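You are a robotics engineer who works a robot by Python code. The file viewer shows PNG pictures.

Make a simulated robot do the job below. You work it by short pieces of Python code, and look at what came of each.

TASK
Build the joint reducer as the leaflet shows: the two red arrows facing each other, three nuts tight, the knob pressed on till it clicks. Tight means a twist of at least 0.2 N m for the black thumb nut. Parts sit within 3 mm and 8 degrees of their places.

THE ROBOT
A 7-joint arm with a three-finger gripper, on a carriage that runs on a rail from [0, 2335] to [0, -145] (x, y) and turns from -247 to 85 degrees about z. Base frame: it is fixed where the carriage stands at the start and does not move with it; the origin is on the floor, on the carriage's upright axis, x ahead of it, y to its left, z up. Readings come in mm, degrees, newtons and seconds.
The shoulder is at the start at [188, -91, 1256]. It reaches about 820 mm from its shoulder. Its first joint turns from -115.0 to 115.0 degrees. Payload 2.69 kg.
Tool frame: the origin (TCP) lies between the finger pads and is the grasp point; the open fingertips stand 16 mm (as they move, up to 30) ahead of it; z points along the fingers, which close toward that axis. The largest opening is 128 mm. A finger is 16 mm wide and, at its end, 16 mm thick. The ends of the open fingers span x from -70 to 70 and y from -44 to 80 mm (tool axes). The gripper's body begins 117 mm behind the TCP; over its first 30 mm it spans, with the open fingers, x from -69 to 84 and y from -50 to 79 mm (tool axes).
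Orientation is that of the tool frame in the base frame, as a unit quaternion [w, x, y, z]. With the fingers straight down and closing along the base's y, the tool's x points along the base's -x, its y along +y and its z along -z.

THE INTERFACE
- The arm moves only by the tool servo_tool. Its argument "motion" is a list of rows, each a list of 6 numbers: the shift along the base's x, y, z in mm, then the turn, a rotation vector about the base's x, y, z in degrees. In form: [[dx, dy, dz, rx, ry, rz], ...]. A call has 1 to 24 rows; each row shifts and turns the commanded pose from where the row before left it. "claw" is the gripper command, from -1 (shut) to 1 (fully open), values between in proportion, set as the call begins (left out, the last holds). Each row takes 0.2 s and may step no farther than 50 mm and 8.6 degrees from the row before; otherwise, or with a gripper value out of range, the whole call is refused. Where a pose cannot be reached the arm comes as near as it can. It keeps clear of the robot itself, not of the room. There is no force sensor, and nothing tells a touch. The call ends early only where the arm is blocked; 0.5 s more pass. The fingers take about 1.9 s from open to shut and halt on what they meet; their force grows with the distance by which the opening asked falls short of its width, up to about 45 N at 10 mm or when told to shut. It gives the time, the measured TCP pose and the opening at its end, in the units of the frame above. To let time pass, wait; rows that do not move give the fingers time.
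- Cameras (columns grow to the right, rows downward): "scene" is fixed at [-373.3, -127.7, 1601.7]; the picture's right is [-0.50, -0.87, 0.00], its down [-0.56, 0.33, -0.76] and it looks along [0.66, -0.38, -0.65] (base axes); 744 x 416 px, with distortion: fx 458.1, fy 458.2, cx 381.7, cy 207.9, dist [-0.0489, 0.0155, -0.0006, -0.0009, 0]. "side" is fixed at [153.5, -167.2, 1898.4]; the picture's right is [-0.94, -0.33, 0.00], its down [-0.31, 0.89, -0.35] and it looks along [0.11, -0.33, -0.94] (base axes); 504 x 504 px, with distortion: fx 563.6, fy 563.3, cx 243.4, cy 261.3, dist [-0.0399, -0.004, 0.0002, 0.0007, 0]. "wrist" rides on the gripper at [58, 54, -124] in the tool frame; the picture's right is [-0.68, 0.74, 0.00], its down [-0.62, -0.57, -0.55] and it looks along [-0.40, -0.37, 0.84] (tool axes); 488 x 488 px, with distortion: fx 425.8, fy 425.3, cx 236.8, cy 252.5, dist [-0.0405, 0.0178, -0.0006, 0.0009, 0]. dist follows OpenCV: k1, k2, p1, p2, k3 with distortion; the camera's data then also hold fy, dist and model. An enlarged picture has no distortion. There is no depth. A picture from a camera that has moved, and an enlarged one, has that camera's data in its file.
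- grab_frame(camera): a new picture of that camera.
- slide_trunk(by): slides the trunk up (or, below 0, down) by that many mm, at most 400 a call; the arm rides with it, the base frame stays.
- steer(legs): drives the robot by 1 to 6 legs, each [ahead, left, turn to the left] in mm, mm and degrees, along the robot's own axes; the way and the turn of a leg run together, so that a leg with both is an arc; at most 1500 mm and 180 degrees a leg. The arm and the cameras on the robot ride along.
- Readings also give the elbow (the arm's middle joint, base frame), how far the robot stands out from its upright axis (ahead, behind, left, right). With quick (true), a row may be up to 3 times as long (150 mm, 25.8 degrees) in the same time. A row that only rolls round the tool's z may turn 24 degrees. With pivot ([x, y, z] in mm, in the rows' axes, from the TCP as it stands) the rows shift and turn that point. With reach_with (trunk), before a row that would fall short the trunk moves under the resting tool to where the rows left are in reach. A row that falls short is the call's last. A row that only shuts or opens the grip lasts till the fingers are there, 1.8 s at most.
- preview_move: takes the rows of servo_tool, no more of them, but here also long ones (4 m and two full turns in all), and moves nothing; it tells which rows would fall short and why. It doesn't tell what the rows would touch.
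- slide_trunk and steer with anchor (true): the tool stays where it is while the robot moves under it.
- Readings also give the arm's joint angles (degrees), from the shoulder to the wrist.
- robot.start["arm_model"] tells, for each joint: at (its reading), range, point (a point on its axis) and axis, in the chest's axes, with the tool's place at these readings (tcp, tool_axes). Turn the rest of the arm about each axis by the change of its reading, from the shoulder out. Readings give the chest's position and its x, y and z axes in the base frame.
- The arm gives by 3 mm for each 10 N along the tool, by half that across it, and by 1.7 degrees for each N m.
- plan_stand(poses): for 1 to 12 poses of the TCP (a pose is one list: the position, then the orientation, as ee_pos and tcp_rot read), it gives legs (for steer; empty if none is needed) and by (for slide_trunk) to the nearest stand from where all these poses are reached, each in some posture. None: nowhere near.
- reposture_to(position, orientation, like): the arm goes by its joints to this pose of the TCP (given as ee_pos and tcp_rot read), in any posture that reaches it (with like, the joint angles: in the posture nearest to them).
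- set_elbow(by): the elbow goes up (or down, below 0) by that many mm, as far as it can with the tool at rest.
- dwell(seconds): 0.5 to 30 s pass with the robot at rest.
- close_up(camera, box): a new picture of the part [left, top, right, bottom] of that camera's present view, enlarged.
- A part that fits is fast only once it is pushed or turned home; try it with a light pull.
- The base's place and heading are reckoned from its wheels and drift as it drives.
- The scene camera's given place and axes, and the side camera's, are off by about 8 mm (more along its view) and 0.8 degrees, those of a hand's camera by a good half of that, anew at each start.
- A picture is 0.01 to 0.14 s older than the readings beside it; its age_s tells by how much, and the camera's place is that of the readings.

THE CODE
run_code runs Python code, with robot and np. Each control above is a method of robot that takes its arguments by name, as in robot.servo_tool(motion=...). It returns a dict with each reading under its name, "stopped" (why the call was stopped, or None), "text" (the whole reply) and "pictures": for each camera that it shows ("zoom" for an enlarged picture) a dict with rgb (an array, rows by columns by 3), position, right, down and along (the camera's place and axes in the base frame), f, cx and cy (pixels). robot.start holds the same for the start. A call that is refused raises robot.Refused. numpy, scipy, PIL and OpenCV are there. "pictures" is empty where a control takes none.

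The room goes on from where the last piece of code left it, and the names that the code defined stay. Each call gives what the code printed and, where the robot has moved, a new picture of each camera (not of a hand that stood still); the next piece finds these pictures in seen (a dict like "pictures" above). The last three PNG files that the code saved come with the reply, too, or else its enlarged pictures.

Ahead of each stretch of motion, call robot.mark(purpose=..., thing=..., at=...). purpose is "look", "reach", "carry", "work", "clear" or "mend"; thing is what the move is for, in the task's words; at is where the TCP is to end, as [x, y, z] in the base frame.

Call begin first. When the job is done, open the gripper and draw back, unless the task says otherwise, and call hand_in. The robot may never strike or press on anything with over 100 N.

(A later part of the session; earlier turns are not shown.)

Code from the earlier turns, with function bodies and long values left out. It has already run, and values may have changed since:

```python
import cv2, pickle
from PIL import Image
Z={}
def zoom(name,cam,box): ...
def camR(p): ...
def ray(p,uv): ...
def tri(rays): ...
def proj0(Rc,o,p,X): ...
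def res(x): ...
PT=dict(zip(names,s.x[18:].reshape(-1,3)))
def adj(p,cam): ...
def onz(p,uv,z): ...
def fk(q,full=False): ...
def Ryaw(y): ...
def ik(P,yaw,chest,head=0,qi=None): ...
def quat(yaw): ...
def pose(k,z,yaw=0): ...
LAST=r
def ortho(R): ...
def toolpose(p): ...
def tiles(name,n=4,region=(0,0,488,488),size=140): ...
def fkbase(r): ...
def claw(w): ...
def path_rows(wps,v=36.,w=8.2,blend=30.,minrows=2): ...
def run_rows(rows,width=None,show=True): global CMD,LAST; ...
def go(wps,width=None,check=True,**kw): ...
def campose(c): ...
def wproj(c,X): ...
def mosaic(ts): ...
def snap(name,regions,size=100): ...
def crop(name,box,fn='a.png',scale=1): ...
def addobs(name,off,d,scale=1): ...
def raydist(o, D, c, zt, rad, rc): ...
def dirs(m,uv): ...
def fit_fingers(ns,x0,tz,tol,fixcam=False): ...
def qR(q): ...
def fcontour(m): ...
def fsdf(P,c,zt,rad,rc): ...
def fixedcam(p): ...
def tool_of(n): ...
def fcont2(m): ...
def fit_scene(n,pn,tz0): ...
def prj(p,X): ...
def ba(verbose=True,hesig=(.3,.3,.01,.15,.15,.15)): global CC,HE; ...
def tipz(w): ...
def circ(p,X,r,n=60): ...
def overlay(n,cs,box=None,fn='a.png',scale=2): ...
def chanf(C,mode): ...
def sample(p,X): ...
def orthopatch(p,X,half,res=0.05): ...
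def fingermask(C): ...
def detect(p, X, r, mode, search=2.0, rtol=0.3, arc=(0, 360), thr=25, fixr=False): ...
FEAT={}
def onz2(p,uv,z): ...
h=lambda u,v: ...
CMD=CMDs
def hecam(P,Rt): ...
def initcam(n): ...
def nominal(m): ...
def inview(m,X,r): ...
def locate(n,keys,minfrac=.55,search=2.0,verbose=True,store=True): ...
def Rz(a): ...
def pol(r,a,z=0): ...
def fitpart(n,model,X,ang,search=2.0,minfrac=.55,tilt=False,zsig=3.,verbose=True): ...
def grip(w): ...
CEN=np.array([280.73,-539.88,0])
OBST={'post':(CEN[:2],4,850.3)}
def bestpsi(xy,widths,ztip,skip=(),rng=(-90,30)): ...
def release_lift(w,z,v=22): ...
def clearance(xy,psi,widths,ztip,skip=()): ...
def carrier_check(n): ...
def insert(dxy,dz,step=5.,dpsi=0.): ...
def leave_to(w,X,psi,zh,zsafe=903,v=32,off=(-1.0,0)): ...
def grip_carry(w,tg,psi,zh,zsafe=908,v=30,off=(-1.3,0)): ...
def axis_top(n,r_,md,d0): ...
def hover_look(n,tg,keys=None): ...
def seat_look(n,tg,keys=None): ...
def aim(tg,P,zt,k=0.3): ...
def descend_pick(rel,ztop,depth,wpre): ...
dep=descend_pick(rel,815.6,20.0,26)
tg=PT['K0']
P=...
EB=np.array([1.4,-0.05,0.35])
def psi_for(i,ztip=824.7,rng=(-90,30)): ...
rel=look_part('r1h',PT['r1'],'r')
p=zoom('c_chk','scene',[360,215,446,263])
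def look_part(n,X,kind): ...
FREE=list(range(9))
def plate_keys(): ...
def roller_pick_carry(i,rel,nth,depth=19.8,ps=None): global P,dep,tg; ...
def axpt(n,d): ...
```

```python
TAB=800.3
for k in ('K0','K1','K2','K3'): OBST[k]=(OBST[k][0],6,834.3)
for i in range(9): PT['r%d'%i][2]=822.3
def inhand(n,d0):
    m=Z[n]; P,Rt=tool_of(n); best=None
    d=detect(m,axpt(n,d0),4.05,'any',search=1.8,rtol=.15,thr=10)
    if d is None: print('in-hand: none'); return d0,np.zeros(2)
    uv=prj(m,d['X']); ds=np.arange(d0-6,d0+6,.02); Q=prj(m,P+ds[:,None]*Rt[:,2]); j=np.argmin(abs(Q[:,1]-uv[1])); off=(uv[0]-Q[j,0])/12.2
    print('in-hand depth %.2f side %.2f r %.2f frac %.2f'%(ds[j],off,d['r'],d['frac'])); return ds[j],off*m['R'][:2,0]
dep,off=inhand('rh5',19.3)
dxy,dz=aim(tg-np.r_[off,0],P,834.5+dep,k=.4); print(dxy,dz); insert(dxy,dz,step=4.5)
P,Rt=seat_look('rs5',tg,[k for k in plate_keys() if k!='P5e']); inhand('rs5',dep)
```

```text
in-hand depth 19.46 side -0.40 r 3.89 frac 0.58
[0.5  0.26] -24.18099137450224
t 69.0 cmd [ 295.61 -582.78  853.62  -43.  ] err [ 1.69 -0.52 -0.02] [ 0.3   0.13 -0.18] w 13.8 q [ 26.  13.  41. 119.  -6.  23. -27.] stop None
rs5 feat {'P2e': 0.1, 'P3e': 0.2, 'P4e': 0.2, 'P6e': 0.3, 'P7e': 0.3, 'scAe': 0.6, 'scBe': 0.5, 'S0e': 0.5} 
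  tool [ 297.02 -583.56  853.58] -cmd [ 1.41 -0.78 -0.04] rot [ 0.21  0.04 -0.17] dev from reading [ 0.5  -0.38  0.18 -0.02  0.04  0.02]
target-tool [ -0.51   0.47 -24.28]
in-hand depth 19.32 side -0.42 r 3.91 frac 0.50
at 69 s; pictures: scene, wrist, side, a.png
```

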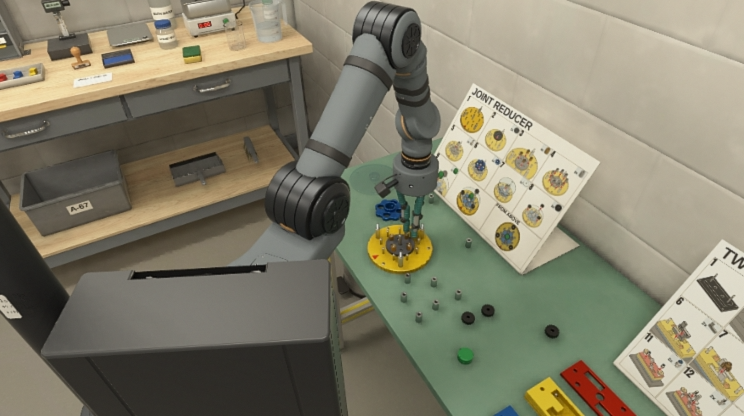

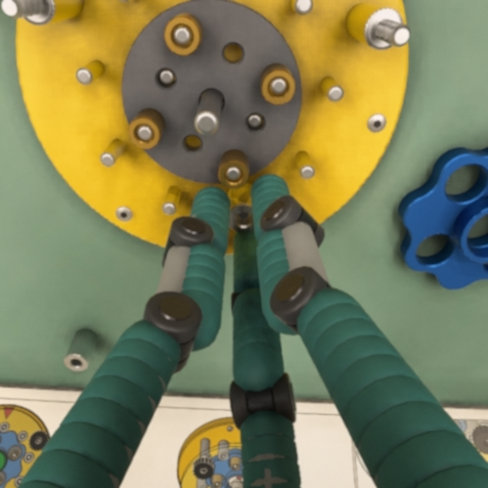

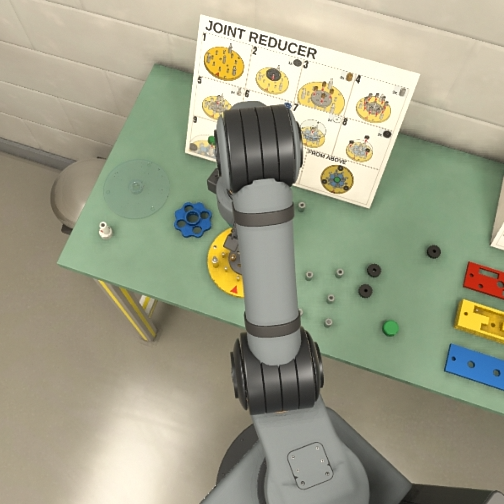

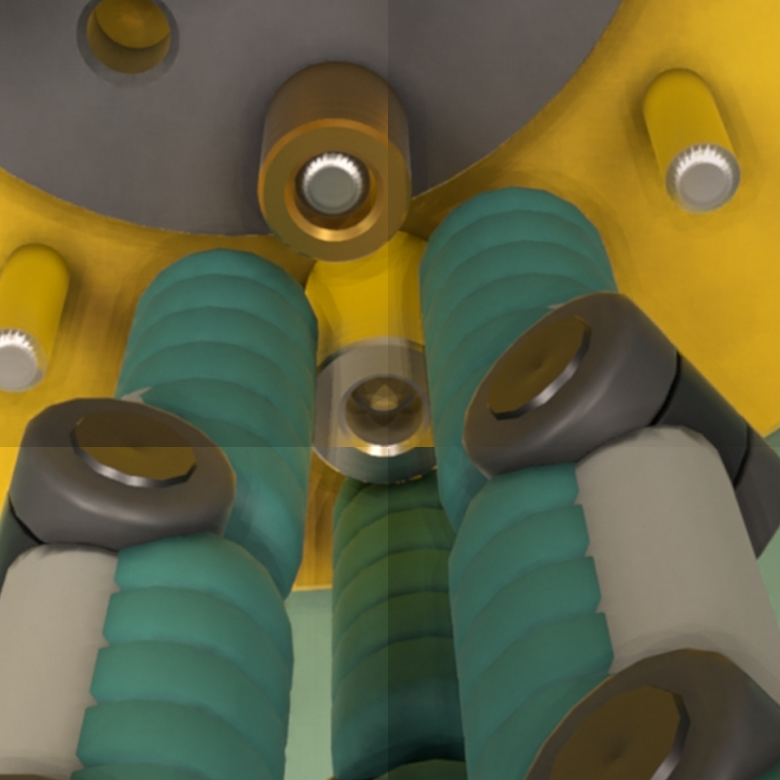

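```python
def placed(i):
    FREE.remove(i); OBST['P%d'%i]=(PT['P%de'%i][:2],7,834.3)
def check_scene():
    p=zoom('c_chk','scene',[360,215,446,263]); Image.fromarray(p['rgb']).save('b.png')
placed(5)
for zt in (825,828,831): print(zt,psi_for(4,zt),psi_for(4,zt,rng=(-120,0)))
robot.mark(purpose='reach',thing='second steel roller',at=[208,-691,842])
leave_to(19,PT['r2'],-55,865,off=(-1.2,0))
rel=look_part('r2h',PT['r2'],'r'); check_scene()
```

```text
825 ((1.8798566396794083, 'K2'), np.float64(-67.0)) ((1.8798566396794083, 'K2'), np.float64(-67.0))
828 ((1.8798566396794083, 'K2'), np.float64(-67.0)) ((1.8798566396794083, 'K2'), np.float64(-67.0))
831 ((1.8798566396794083, 'K2'), np.float64(-67.0)) ((1.8798566396794083, 'K2'), np.float64(-67.0))
t 71.9 cmd [ 207.29 -690.82  865.    -55.  ] err [ 0.51 -0.88 -0.9 ] [-0.1   0.05  0.08] w 18.5 q [ 38.  15.  47.  99. -10.  39. -33.] stop None
tool [ 207.64 -691.2   864.85] part [ 207.2  -689.77  822.3 ] rel [ -0.44   1.43 -42.55] 6.57 0.65
at 72 s; pictures: scene, wrist, side, a.png, b.png
```

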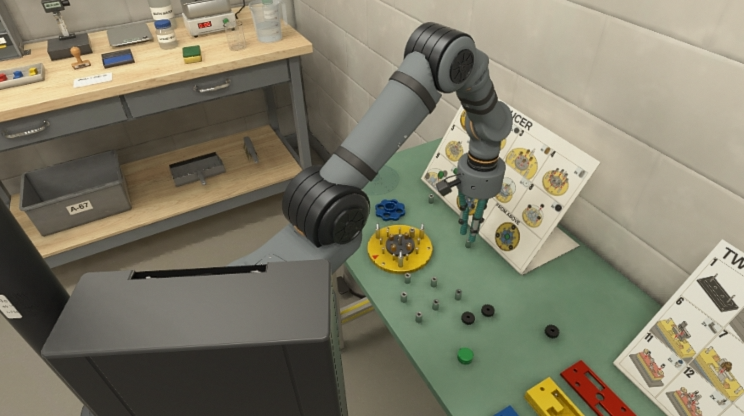

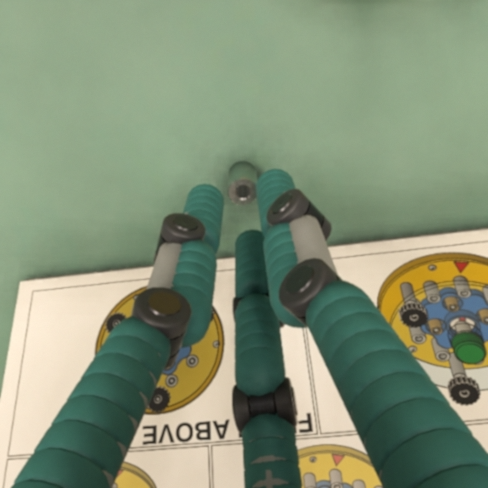

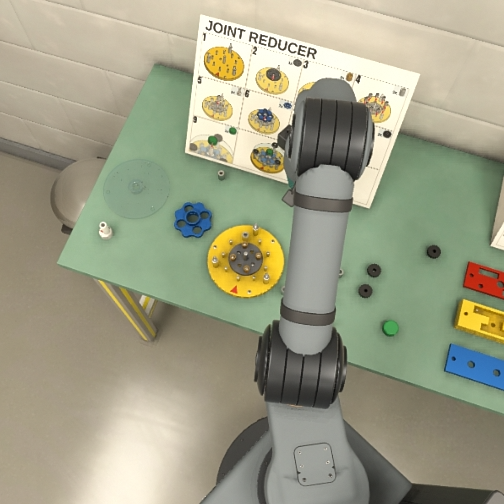

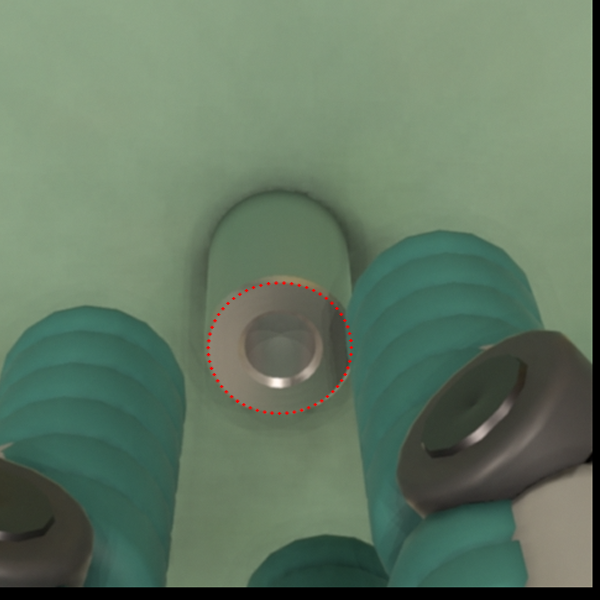

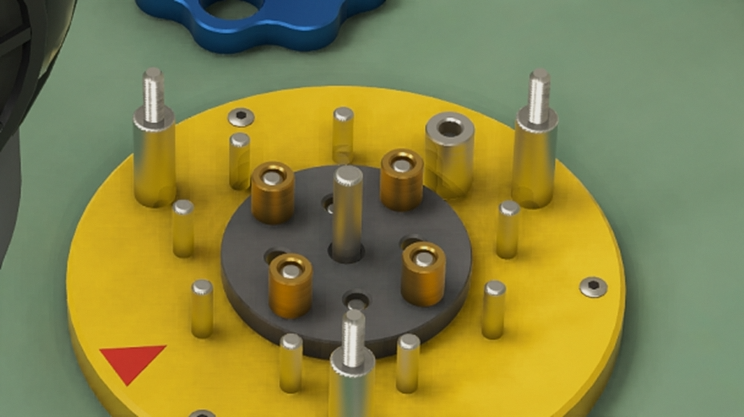

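```python
def roller_pick_carry(i,rel,nth,depth=19.8,ps=None):
    global tg,P,dep
    dep=descend_pick(rel,822.3,depth,28)
    tg=PT['P%de'%i]; b=psi_for(i); print(b); ps=b[1] if ps is None else ps
    robot.mark(purpose='carry',thing=nth+' steel roller onto a ring pin',at=[float(tg[0]),float(tg[1]),854.])
    r=grip_carry(9,tg,ps,830.3+22+depth+6.0,zsafe=913,off=-EB[:2])
    P,Rt=hover_look('rh%d'%i,tg,[k for k in plate_keys() if k!='P%de'%i])
    assert 12<r['gripper_width']<15
def roller_insert(i,above=0.):
    global P,dep
    keys=[k for k in plate_keys() if k!='P%de'%i]
    d_,off=inhand('rh%d'%i,dep); assert abs(d_-dep)<2.2 and np.linalg.norm(off)<.9; dep=d_
    t2=tg-np.r_[off,0]; k=.4
    if np.linalg.norm((P-CMD[:3]-EB)[:2])>0.9:
        dxy,dz=aim(t2,P,0,k=.35); run_rows([[float(dxy[0]),float(dxy[1]),-2.,0,0,0],[0,0,-1.5,0,0,0]])
        P,Rt=hover_look('rh%db'%i,tg,keys); k=.6; assert np.linalg.norm((t2-P)[:2])<1.2
    dxy,dz=aim(t2,P,834.6+dep+above,k=k); print(dxy,dz); insert(dxy,dz,step=4.5)
    P,Rt=seat_look('rs%d'%i,tg,keys); d_,_=inhand('rs%d'%i,dep); print('roller top z',P[2]-d_)
roller_pick_carry(4,rel,'second'); roller_insert(4)
```

```text
t 73.3 cmd [ 206.93 -689.67  842.03  -55.  ] err [ 0.17 -0.93  0.47] [-0.1   0.05  0.08] w 27.6 q [ 38.  15.  50.  99.  -9.  35. -32.] stop None
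top ahead of TCP by 19.6
((1.8798566396794083, 'K2'), np.float64(-67.0))
t 76.4 cmd [ 263.64 -583.07  878.1   -67.  ] err [ 0.96 -0.83  0.  ] [0.  0.  0.1] w 13.8 q [ 25.  20.  36. 122.  -6.  25.  -9.] stop None
rh4 feat {'P1e': 0.6, 'P2e': 0.0, 'P3e': 0.2, 'P6e': 0.1, 'P7e': 0.2, 'scAe': 0.7, 'S2e': 0.6, 'Ce': 1.7} 
  tool [ 265.14 -584.24  878.04] -cmd [ 1.5  -1.16 -0.06] rot [-0.1  -0.    0.17] dev from reading [ 0.49  0.16  0.93  0.02  0.05 -0.01]
target-tool [ -0.1    1.11 -48.74]
in-hand depth 19.54 side -0.02 r 3.93 frac 0.58
t 77.2 cmd [ 263.63 -582.69  874.6   -67.  ] err [ 0.57 -0.01 -1.  ] [-0.06 -0.1   0.1 ] w 13.8 q [ 25.  20.  36. 122.  -6.  24.  -9.] stop None
rh4b feat {'P1e': 0.4, 'P2e': 0.1, 'P3e': 0.5, 'P6e': 0.2, 'P7e': 0.1, 'scAe': 0.7, 'S2e': 0.8, 'Ce': 1.7} 
  tool [ 265.65 -583.79  874.31] -cmd [ 2.02 -1.1  -0.29] rot [-0.1   0.02  0.17] dev from reading [ 0.81 -0.81  0.54  0.02  0.06  0.06]
target-tool [ -0.6    0.67 -45.01]
[-0.34  0.24] -20.41946794152011
t 78.6 cmd [ 263.29 -582.45  854.18  -67.  ] err [ 0.71 -1.95  0.12] [-0.06 -0.1   0.1 ] w 13.8 q [ 24.  21.  40. 122.  -5.  20.  -8.] stop None
rs4 feat {'P1e': 0.3, 'P2e': 0.3, 'P3e': 0.5, 'P6e': 0.4, 'P7e': 0.2, 'scAe': 0.5, 'S2e': 0.5} 
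  tool [ 265.   -583.56  854.68] -cmd [ 1.71 -1.12  0.49] rot [-0.05  0.04  0.18] dev from reading [0.77 0.26 0.58 0.01 0.02 0.04]
target-tool [  0.04   0.44 -25.38]
in-hand depth 19.24 side -0.08 r 3.78 frac 0.65
roller top z 835.4304922405818
at 79 s; pictures: scene, wrist, side, a.png
```

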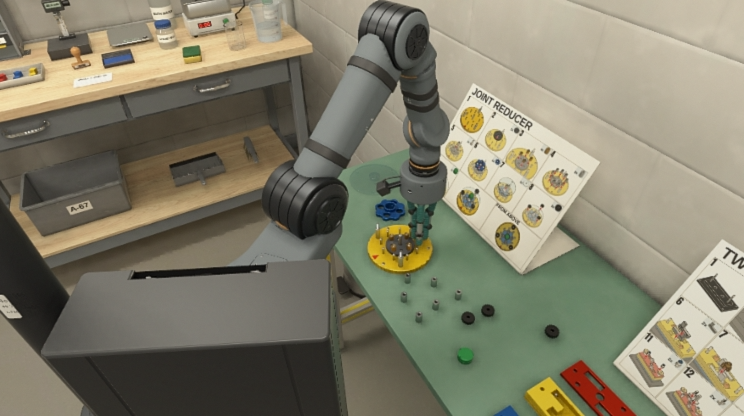

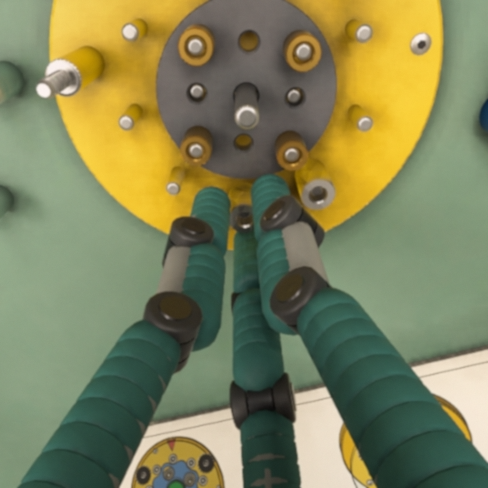

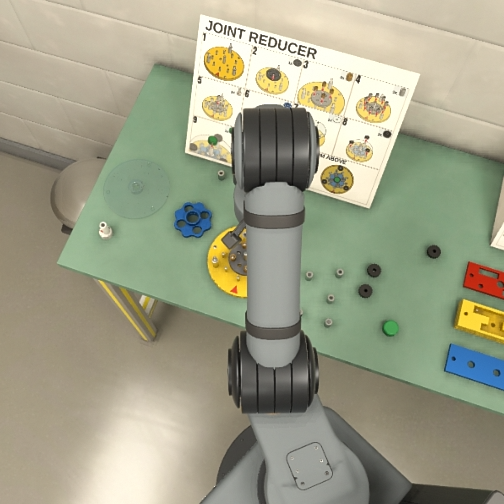

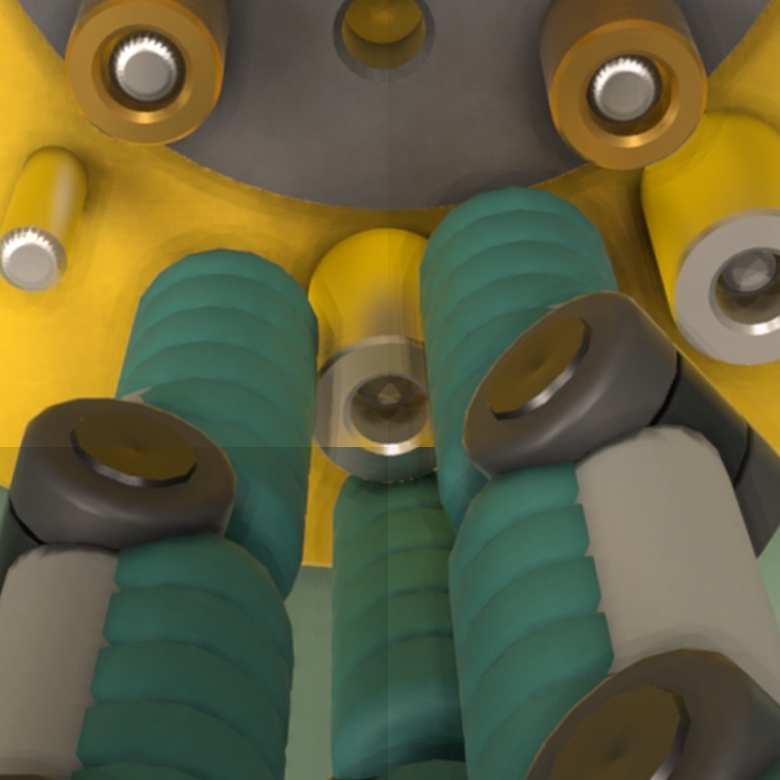

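```python
placed(4); print(psi_for(1))
LOOSE={k:(PT[k][:2],7,822.3) for k in ('r0','r3','r4','r5','r6','r7','r8')}
OBST.update(LOOSE); OBST['plate']=(CEN[:2],78.5,812.3)
def pick_psi(k,want,w=28,ztip=811):
    c=[(min(clearance(PT[k],ps,(w,),ztip,(k,))[0],6)-abs(ps-want)*.01,ps) for ps in np.arange(-100,40,2.)]; ps=max(c)[1]
    print('pick',k,ps,clearance(PT[k],ps,(w,),ztip,(k,))); OBST.pop(k); return ps
def next_roller(k,want,nth,w=19):
    ps=pick_psi(k,want); robot.mark(purpose='reach',thing=nth+' steel roller',at=[float(PT[k][0]),float(PT[k][1]),842.])
    leave_to(w,PT[k],ps,865,off=(-1.2,0.3)); rel=look_part(k+'h',PT[k],'r'); check_scene(); return rel
rel=next_roller('r5',-65,'third',w=18.5)
```

```text
((3.327587913294341, 'S2'), np.float64(-65.0))
pick r5 -52.0 (5.219802682480633, 'plate')
t 81.3 cmd [ 185.57 -502.71  865.    -52.  ] err [ 0.23 -0.59 -0.3 ] [ 0.05 -0.15 -0.21] w 18.6 q [ 21.  39.  30. 146.   1.   4. -35.] stop None
tool [ 185.85 -503.16  864.65] part [ 185.69 -502.52  822.3 ] rel [ -0.16   0.64 -42.35] 6.6 0.73
at 81 s; pictures: scene, wrist, side, a.png, b.png
```

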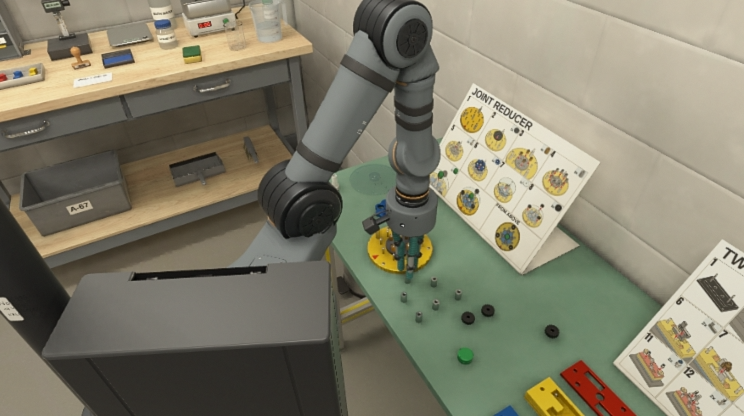

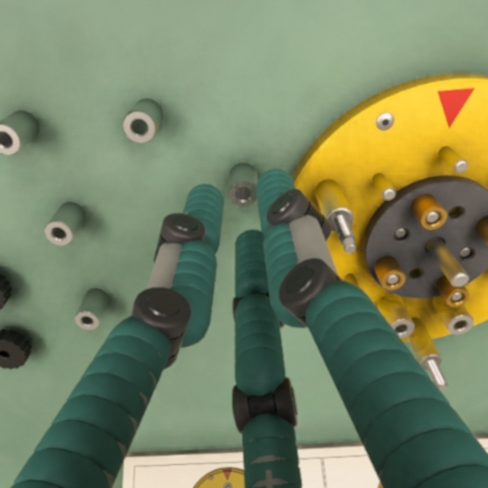

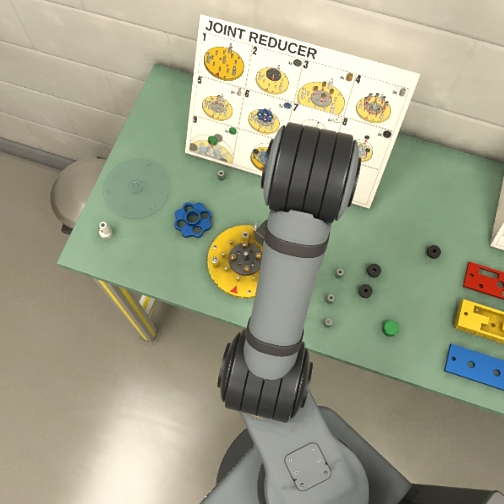

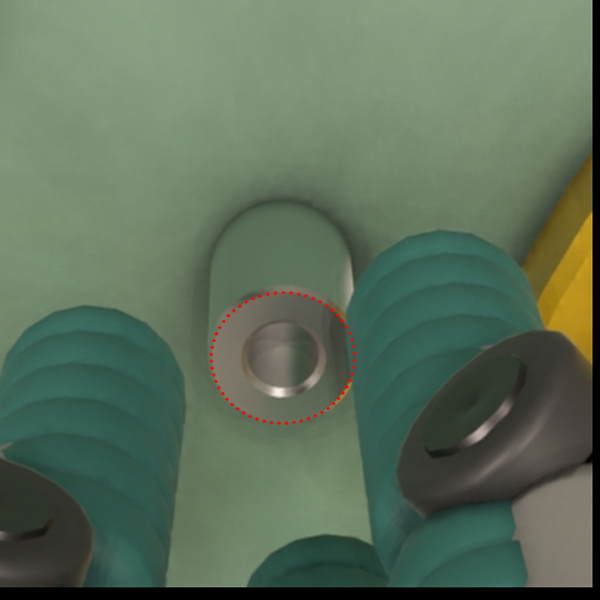

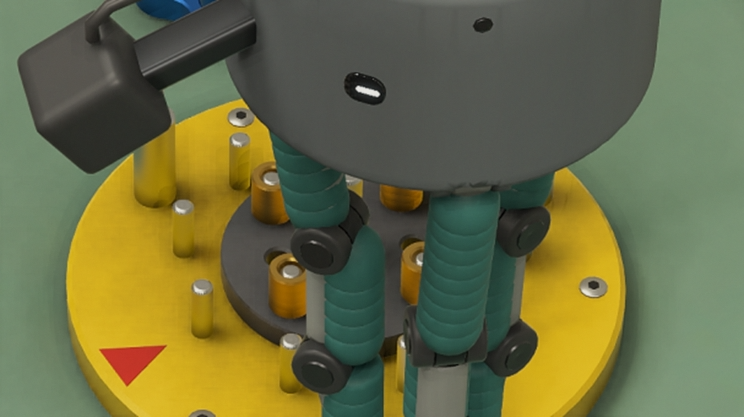

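```python
print(robot.preview_move(motion=[[0,0,-8,0,0,0]]*3)['text'])
def pvto(pts):
    c=CMD.copy(); rows=[]
    for p_ in pts: d=np.array(p_,float)-c; rows.append([float(d[0]),float(d[1]),float(d[2]),0,0,float(d[3])]); c=np.array(p_,float)
    return robot.preview_move(motion=rows)['text']
for k in ('r7','r8','r6','r3','r4'):
    print(k,pvto([[CMD[0],CMD[1],915,CMD[3]],[PT[k][0],PT[k][1],915,-30],[PT[k][0],PT[k][1],842,-30]]))
print('knob',pvto([[CMD[0],CMD[1],915,CMD[3]],[-33,-497,915,-30],[-33,-497,832,-30]]))
print(LAST['text'])
```

```text
every row is in reach
r7 every row is in reach
r8 every row is in reach
r6 every row is in reach
r3 every row is in reach
r4 every row is in reach
knob every row is in reach
time: 81.3
ee_pos: [185.8, -503.3, 864.7]
tcp_rot: [0.001, 0.44, 0.898, 0.001]
gripper_width: 18.6
joint angles: [20.6, 38.9, 30.5, 145.9, 0.6, 4.3, -35.2]
elbow: [180.8, -454.1, 1374.0]
joints allow a turn about the tool's z of: [220.0, -150.0]
trunk travel left (down, up): [-763.0, 227.0]
robot x, y, heading: [-0.9, -142.3, -25.2]
stands out: [393.0, 1245.0, 2488.0, 317.0]
chest position: [-0.1, -141.9, 1144.4]
chest axes: [[0.9066, -0.422, 0.0001], [0.422, 0.9066, -0.0001], [-0.0001, 0.0001, 1.0]]
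at 81 s; pictures: scene, wrist, side
```

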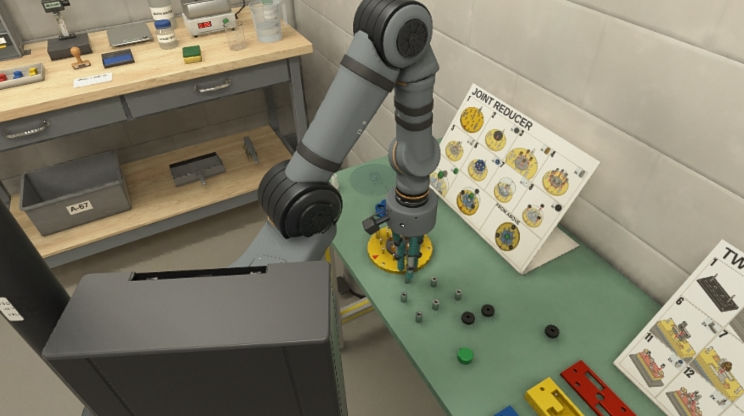

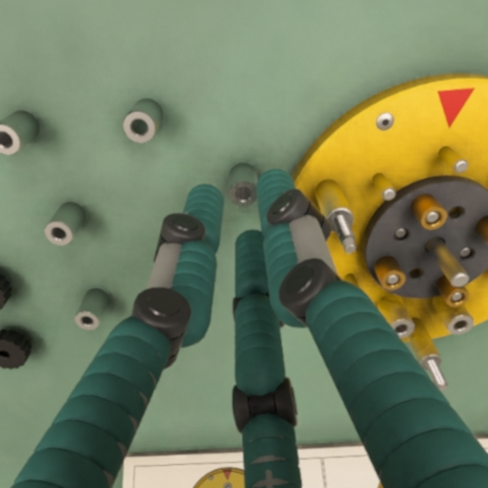

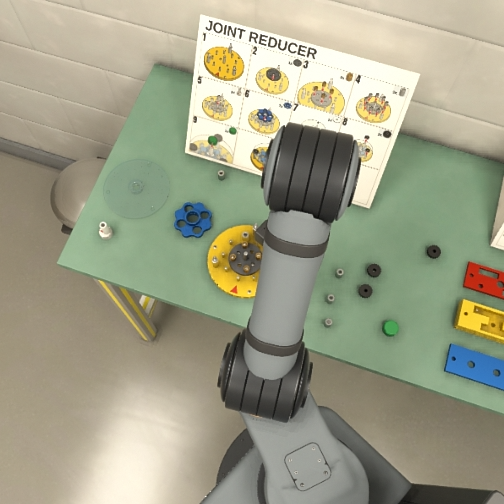

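```python
dep=descend_pick(rel,822.3,19.8,28)
m=snap('r5g',[(185,150,305,270)],size=120); initcam('r5g'); crop('r5g',(1000,850,1580,1430),'a.png',1.2)
```

```text
t 83.0 cmd [ 185.45 -502.2   842.07  -52.  ] err [ 1.35 -0.9  -0.97] [ 0.21 -0.1  -0.21] w 27.6 q [ 10.  55.  37. 140.   1.   3. -40.] stop None
top ahead of TCP by 18.7
at 83 s; pictures: scene, wrist, side, a.png
```

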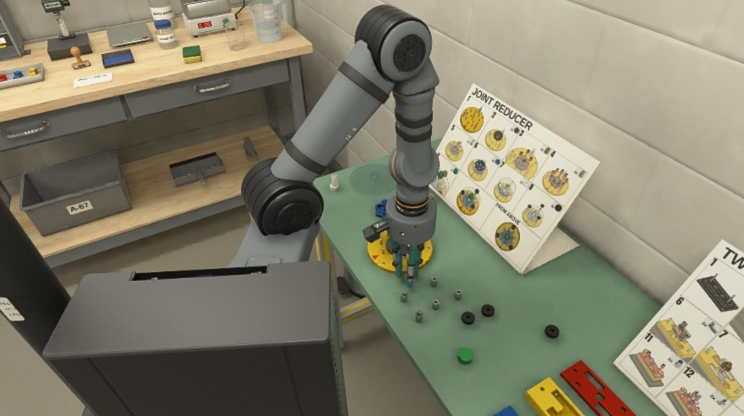

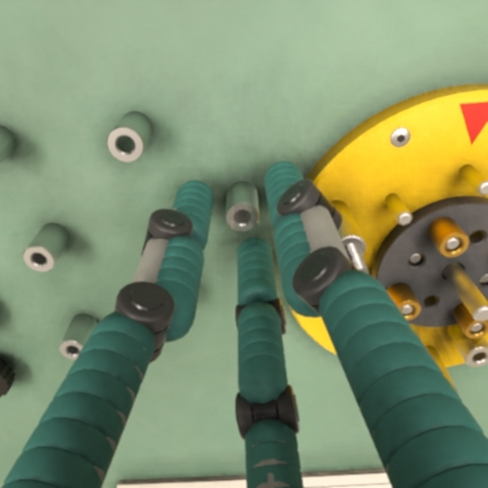

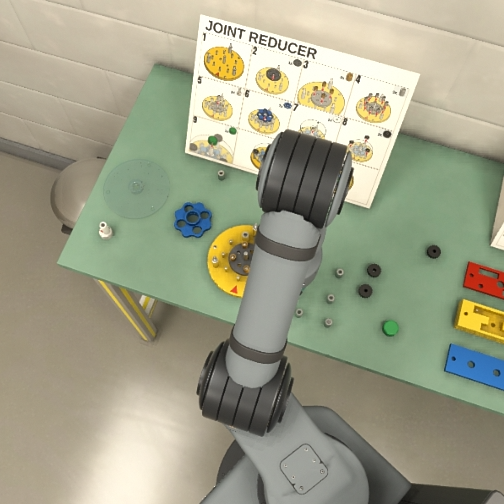

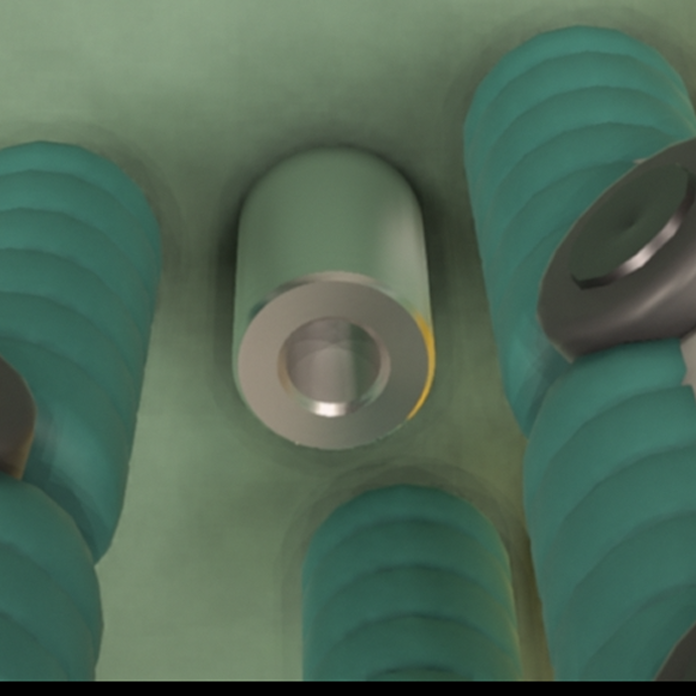

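```python
def roller_carry(i,nth,ps=None):
    global tg,P
    tg=PT['P%de'%i]; b=psi_for(i); print(b); ps=b[1] if ps is None else ps
    robot.mark(purpose='carry',thing=nth+' steel roller onto a ring pin',at=[float(tg[0]),float(tg[1]),854.])
    r=grip_carry(9,tg,ps,830.3+22+dep+6.5,zsafe=913,off=-EB[:2])
    P,Rt=hover_look('rh%d'%i,tg,[k for k in plate_keys() if k!='P%de'%i]); inhand('rh%d'%i,dep)
    assert 12<r['gripper_width']<15
roller_carry(1,'third')
```

```text
((3.327587913294341, 'S2'), np.float64(-65.0))
t 85.6 cmd [ 249.72 -504.62  877.54  -65.  ] err [ 1.28 -2.18 -1.14] [-0.25  0.03 -0.25] w 13.1 q [ -3.  58.  32. 131.  -5.  19. -19.] stop None
rh1 feat {'P0e': 0.4, 'P6e': 0.3, 'P7e': 0.1, 'P8e': 0.1, 'scAe': 1.0, 'scCe': 0.5, 'S0e': 0.4} 
  tool [ 251.98 -506.86  876.4 ] -cmd [ 2.26 -2.24 -1.14] rot [-0.06  0.   -0.16] dev from reading [ 0.66 -0.56 -0.58 -0.01  0.04 -0.  ]
target-tool [ -0.86   2.19 -47.1 ]
in-hand depth 17.96 side -0.84 r 4.07 frac 0.35
at 86 s; pictures: scene, wrist, side, a.png
```

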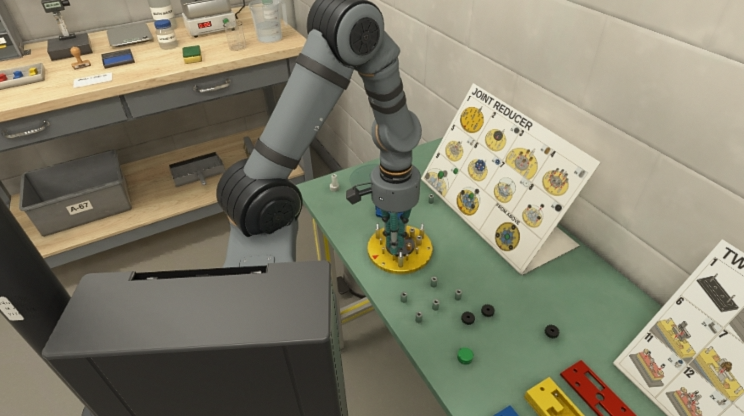

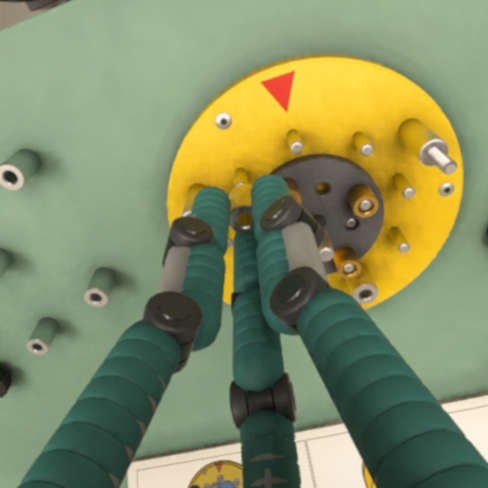

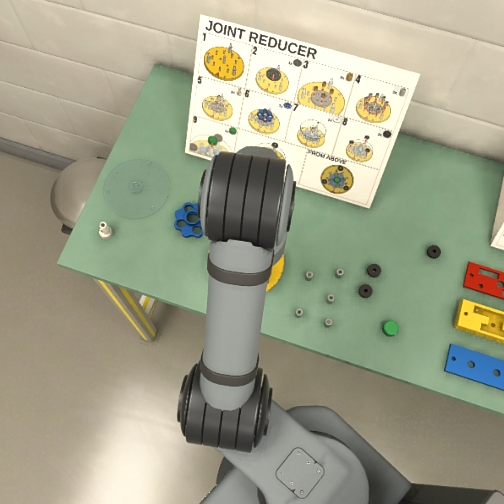

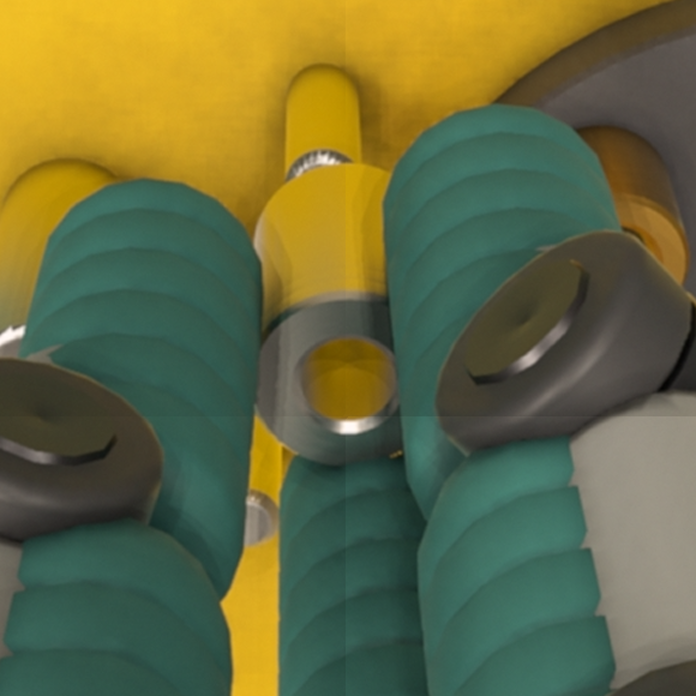

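```python
def inhand(n,d0):
    m=Z[n]; P,Rt=tool_of(n); best=None
    for md,r_ in (('any',3.95),('any',3.3),('nyel',3.3),('dark',3.95)):
        d=detect(m,axpt(n,d0),r_,md,search=1.2,rtol=.1,thr=10)
        if d and r_<3.5: continue
        if d and (best is None or d['frac']>best['frac']): best=d
    d=best
    if d is None or d['frac']<.45: print('in-hand: unsure'); return d0,-0.1*m['R'][:2,0]
    uv=prj(m,d['X']); ds=np.arange(d0-6,d0+6,.02); Q=prj(m,P+ds[:,None]*Rt[:,2]); j=np.argmin(abs(Q[:,1]-uv[1])); off=(uv[0]-Q[j,0])/12.2
    print('in-hand depth %.2f side %.2f r %.2f frac %.2f'%(ds[j],off,d['r'],d['frac'])); return ds[j],off*m['R'][:2,0]
dep=18.4; keys=[k for k in plate_keys() if k!='P1e']
dxy,dz=aim(tg,P,0,k=.55); run_rows([[float(dxy[0]),float(dxy[1]),-1.5,0,0,0],[0,0,-1.0,0,0,0]])
P,Rt=hover_look('rh1b',tg,keys); inhand('rh1b',dep)
```

```text
t 86.1 cmd [ 249.25 -503.42  875.04  -65.  ] err [ 1.85 -1.48 -0.64] [-0.32 -0.07 -0.25] w 13.1 q [ -3.  58.  33. 131.  -5.  19. -19.] stop None
rh1b feat {'P0e': 0.5, 'P6e': 0.4, 'P7e': 0.1, 'P8e': 0.0, 'scAe': 1.3, 'scCe': 0.2, 'S0e': 0.6} 
  tool [ 251.55 -505.26  874.57] -cmd [ 2.3  -1.83 -0.47] rot [-0.15 -0.13 -0.11] dev from reading [ 0.34 -0.94  0.11 -0.    0.03 -0.03]
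target-tool [ -0.43   0.58 -45.27]
in-hand: unsure
at 86 s; pictures: scene, wrist, side, a.png
```

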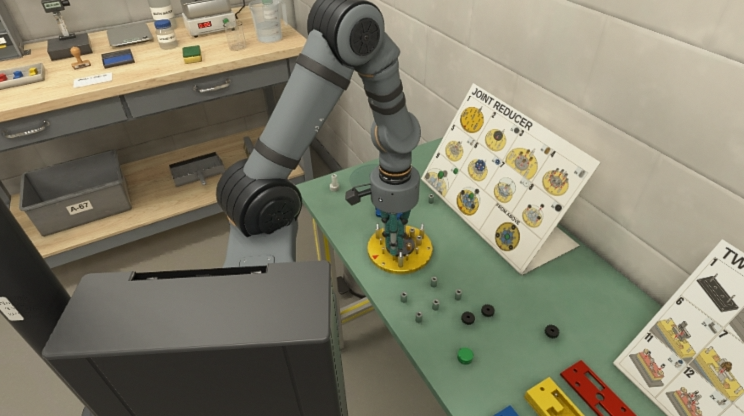

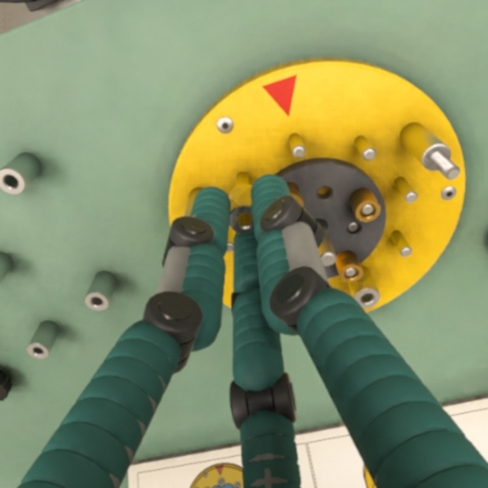

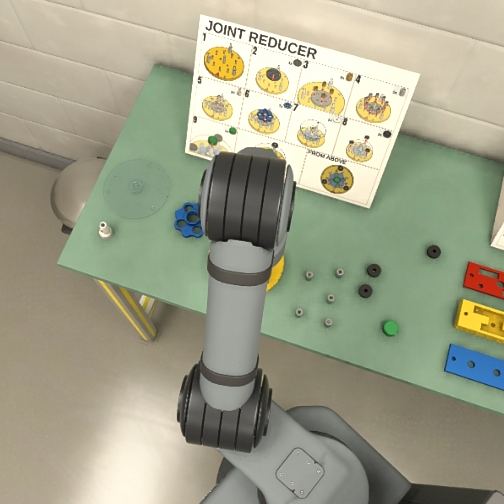

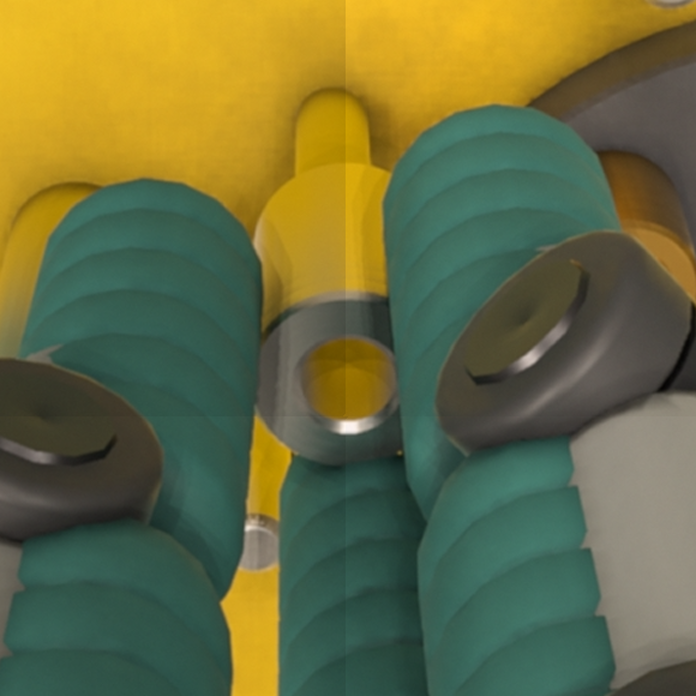

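```python
EB=np.array([2.2,-1.7,-0.1])
dxy,dz=aim(tg,P,834.5+dep,k=.6); print(dxy,dz); insert(dxy,dz,step=4.5)
P,Rt=seat_look('rs1',tg,keys); d_,_=inhand('rs1',dep); print('roller top z',P[2]-d_)
```

```text
[-0.39  0.53] -21.818373170013842
t 87.8 cmd [ 248.87 -502.89  853.22  -65.  ] err [ 1.03 -1.91  0.48] [-0.16 -0.04  0.  ] w 13.1 q [ -4.  59.  37. 131.  -3.  14. -18.] stop None
rs1 feat {'P0e': 0.4, 'P6e': 0.5, 'P7e': 0.0, 'P8e': 0.4, 'scCe': 0.3} 
  tool [ 250.97 -504.51  853.2 ] -cmd [ 2.1  -1.62 -0.02] rot [-0.34 -0.09 -0.04] dev from reading [ 0.44  0.27  0.09  0.01  0.   -0.02]
target-tool [  0.16  -0.16 -23.9 ]
in-hand depth 18.06 side -0.02 r 3.76 frac 0.60
roller top z 835.1389768881398
at 88 s; pictures: scene, wrist, side, a.png
```

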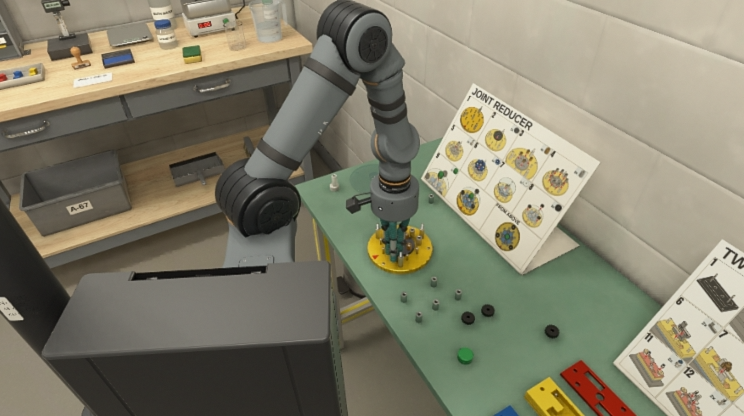

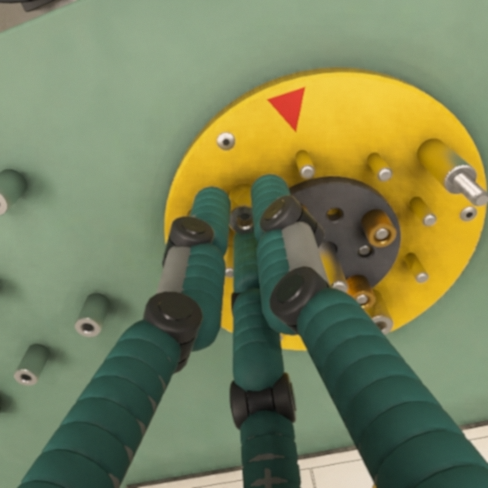

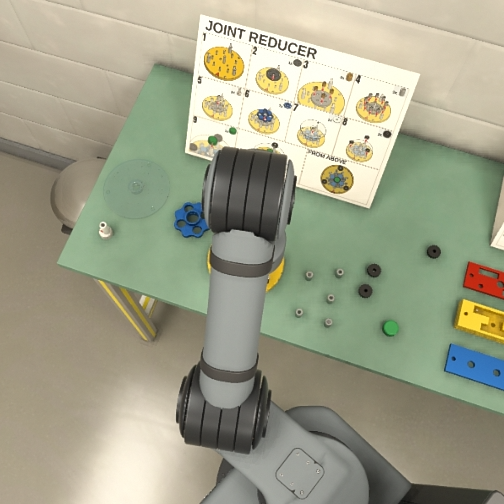

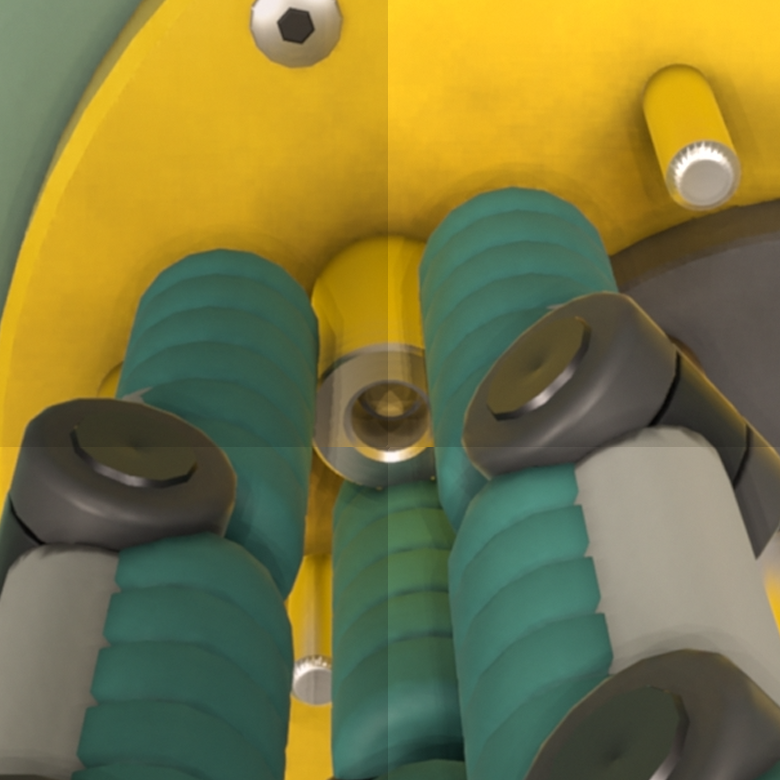

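```python
_detect=detect
def arrow_detect(p,X):
    C,g=orthopatch(p,X,15,0.05); R_,G,B=C[...,0],C[...,1],C[...,2]; red=((G-B)<0.22*R_)&(R_>1.45*G)&(R_>90)
    n,lab,st,ce=cv2.connectedComponentsWithStats(red.astype(np.uint8))
    if n<2: return None
    j=1+st[1:,4].argmax(); area=st[j,4]*.0025; cx,cy=ce[j]
    return dict(X=np.array(X)+[-15+cx*.05,15-cy*.05,0],r=area,frac=1.0 if abs(area-ARA)<7 else 0.)
def detect(p,X,r,mode,**k): return arrow_detect(p,X) if mode=='arrow' else _detect(p,X,r,mode,**k)
ARA=135; X0=np.array([280.7,-471.5,812.4]); ds=[]
for n in ('h3','h4','h13','h15','rh1','rs1','s10'):
    d=arrow_detect(Z[n],X0); print(n,d['X'],d['r']); ds.append(np.r_[d['X'],d['r']])
ds=np.median(ds,0); PT['arw']=ds[:3]; ARA=ds[3]; FEAT['arw']=(8,'arrow')
def plate_keys(): return ['P%de'%i for i in FREE]+['scAe','scBe','scCe','S0e','S1e','S2e','Ce','arw']
placed(1); print(psi_for(2))
rel=next_roller('r3',-57,'fourth')
```

```text
h3 [ 280.65 -471.46  812.4 ] 127.745
h4 [ 280.68 -471.47  812.4 ] 128.1525
h13 [ 280.71 -471.48  812.4 ] 128.335
h15 [ 280.63 -471.5   812.4 ] 128.59
rh1 [ 280.67 -471.43  812.4 ] 126.715
rs1 [ 280.66 -471.5   812.4 ] 126.9975
s10 [ 280.65 -471.29  812.4 ] 127.7175
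((2.6895200535008037, 'S2'), np.float64(-57.0))
pick r3 -56.0 (26.297634908266993, 'r6')
t 90.4 cmd [ 147.52 -548.6   865.    -56.  ] err [-0.02 -1.   -2.7 ] [0.   0.   0.05] w 18.4 q [ 12.  60.  36. 130.  -4.  17. -44.] stop None
tool [ 147.94 -549.69  862.82] part [ 147.05 -548.44  822.3 ] rel [ -0.89   1.25 -40.52] 6.59 0.79
at 90 s; pictures: scene, wrist, side, a.png, b.png
```

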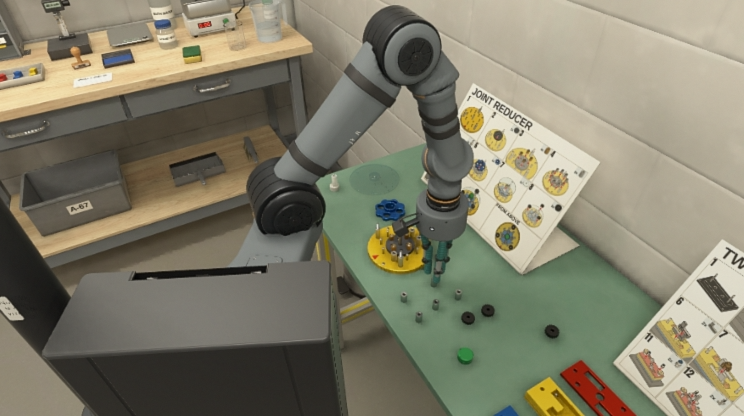

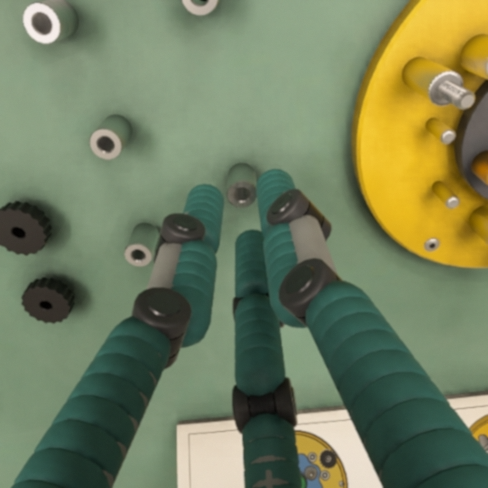

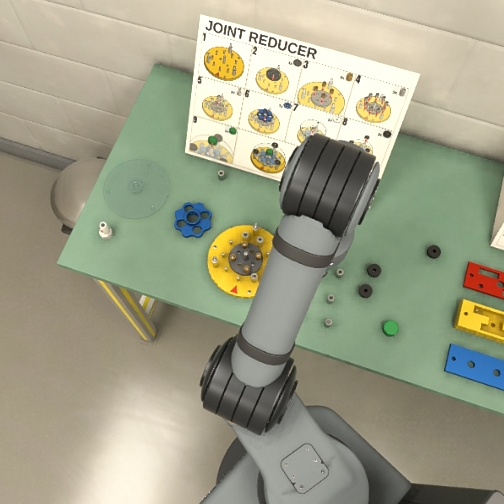

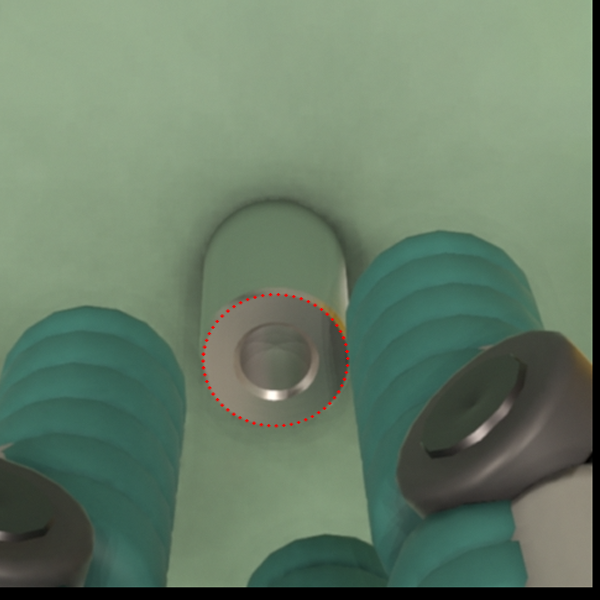

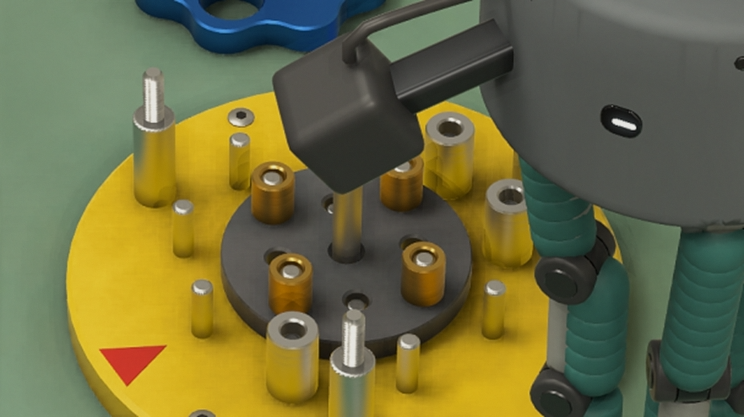

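```python
def roller_insert(i,above=0.):
    global P,dep,EB
    keys=[k for k in plate_keys() if k!='P%de'%i]
    d_,off=inhand('rh%d'%i,dep); assert abs(d_-dep)<2.2 and np.linalg.norm(off)<.9; dep=d_
    t2=tg-np.r_[off,0]; k=.5
    if np.linalg.norm((P-CMD[:3]-EB)[:2])>1.0:
        dxy,dz=aim(t2,P,0,k=.5); run_rows([[float(dxy[0]),float(dxy[1]),-1.7,0,0,0],[0,0,-1.,0,0,0]])
        P,Rt=hover_look('rh%db'%i,tg,keys); k=.8; assert np.linalg.norm((t2-P)[:2])<1.5
    dxy,dz=aim(t2,P,834.5+dep+above,k=k); print(dxy,dz); insert(dxy,dz,step=4.5)
    P,Rt=seat_look('rs%d'%i,tg,keys); d_,_=inhand('rs%d'%i,dep); print('roller top z',P[2]-d_)
    EB=.5*EB+.5*(P-CMD[:3])
dep=descend_pick(rel,822.3,20.3,28)
roller_carry(2,'fourth'); roller_insert(2)
```

```text
t 91.9 cmd [ 146.81 -547.61  842.94  -56.  ] err [ 1.89 -1.19 -0.94] [-0.1   0.05  0.05] w 27.7 q [ 11.  60.  40. 129.  -4.  13. -44.] stop None
top ahead of TCP by 19.3
((2.6895200535008037, 'S2'), np.float64(-57.0))
t 95.0 cmd [ 233.22 -530.24  878.06  -57.  ] err [ 1.08  0.34 -0.76] [-0.05 -0.1   0.13] w 13.7 q [  3.  54.  33. 128.  -6.  22. -30.] stop None
rh2 feat {'P0e': 0.4, 'P6e': 0.7, 'P7e': 0.5, 'P8e': 0.0, 'scCe': 0.1, 'S2e': 0.7, 'Ce': 0.6, 'arw': 0.4} 
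  tool [ 235.48 -531.35  877.27] -cmd [ 2.26 -1.11 -0.79] rot [0.01 0.03 0.19] dev from reading [ 0.63 -0.56  0.07 -0.   -0.01 -0.08]
target-tool [ -0.06  -0.59 -47.97]
in-hand: unsure
in-hand: unsure
[ 0.07 -0.31] -23.855918148694172
t 96.5 cmd [ 233.29 -530.55  854.2   -57.  ] err [ 1.71 -1.05 -0.5 ] [-0.16 -0.05  0.18] w 13.7 q [  2.  55.  38. 128.  -4.  16. -30.] stop None
rs2 feat {'P0e': 0.3, 'P6e': 0.7, 'P8e': 0.2, 'scCe': 0.4, 'S2e': 0.8, 'Ce': 0.1, 'arw': 0.7} 
  tool [ 235.42 -531.91  853.79] -cmd [ 2.13 -1.36 -0.41] rot [-0.11 -0.04  0.24] dev from reading [ 0.22  0.31 -0.01  0.04  0.02 -0.02]
target-tool [  0.    -0.03 -24.49]
in-hand depth 19.50 side -0.17 r 3.76 frac 0.67
roller top z 834.2941344652211
at 97 s; pictures: scene, wrist, side, a.png
```

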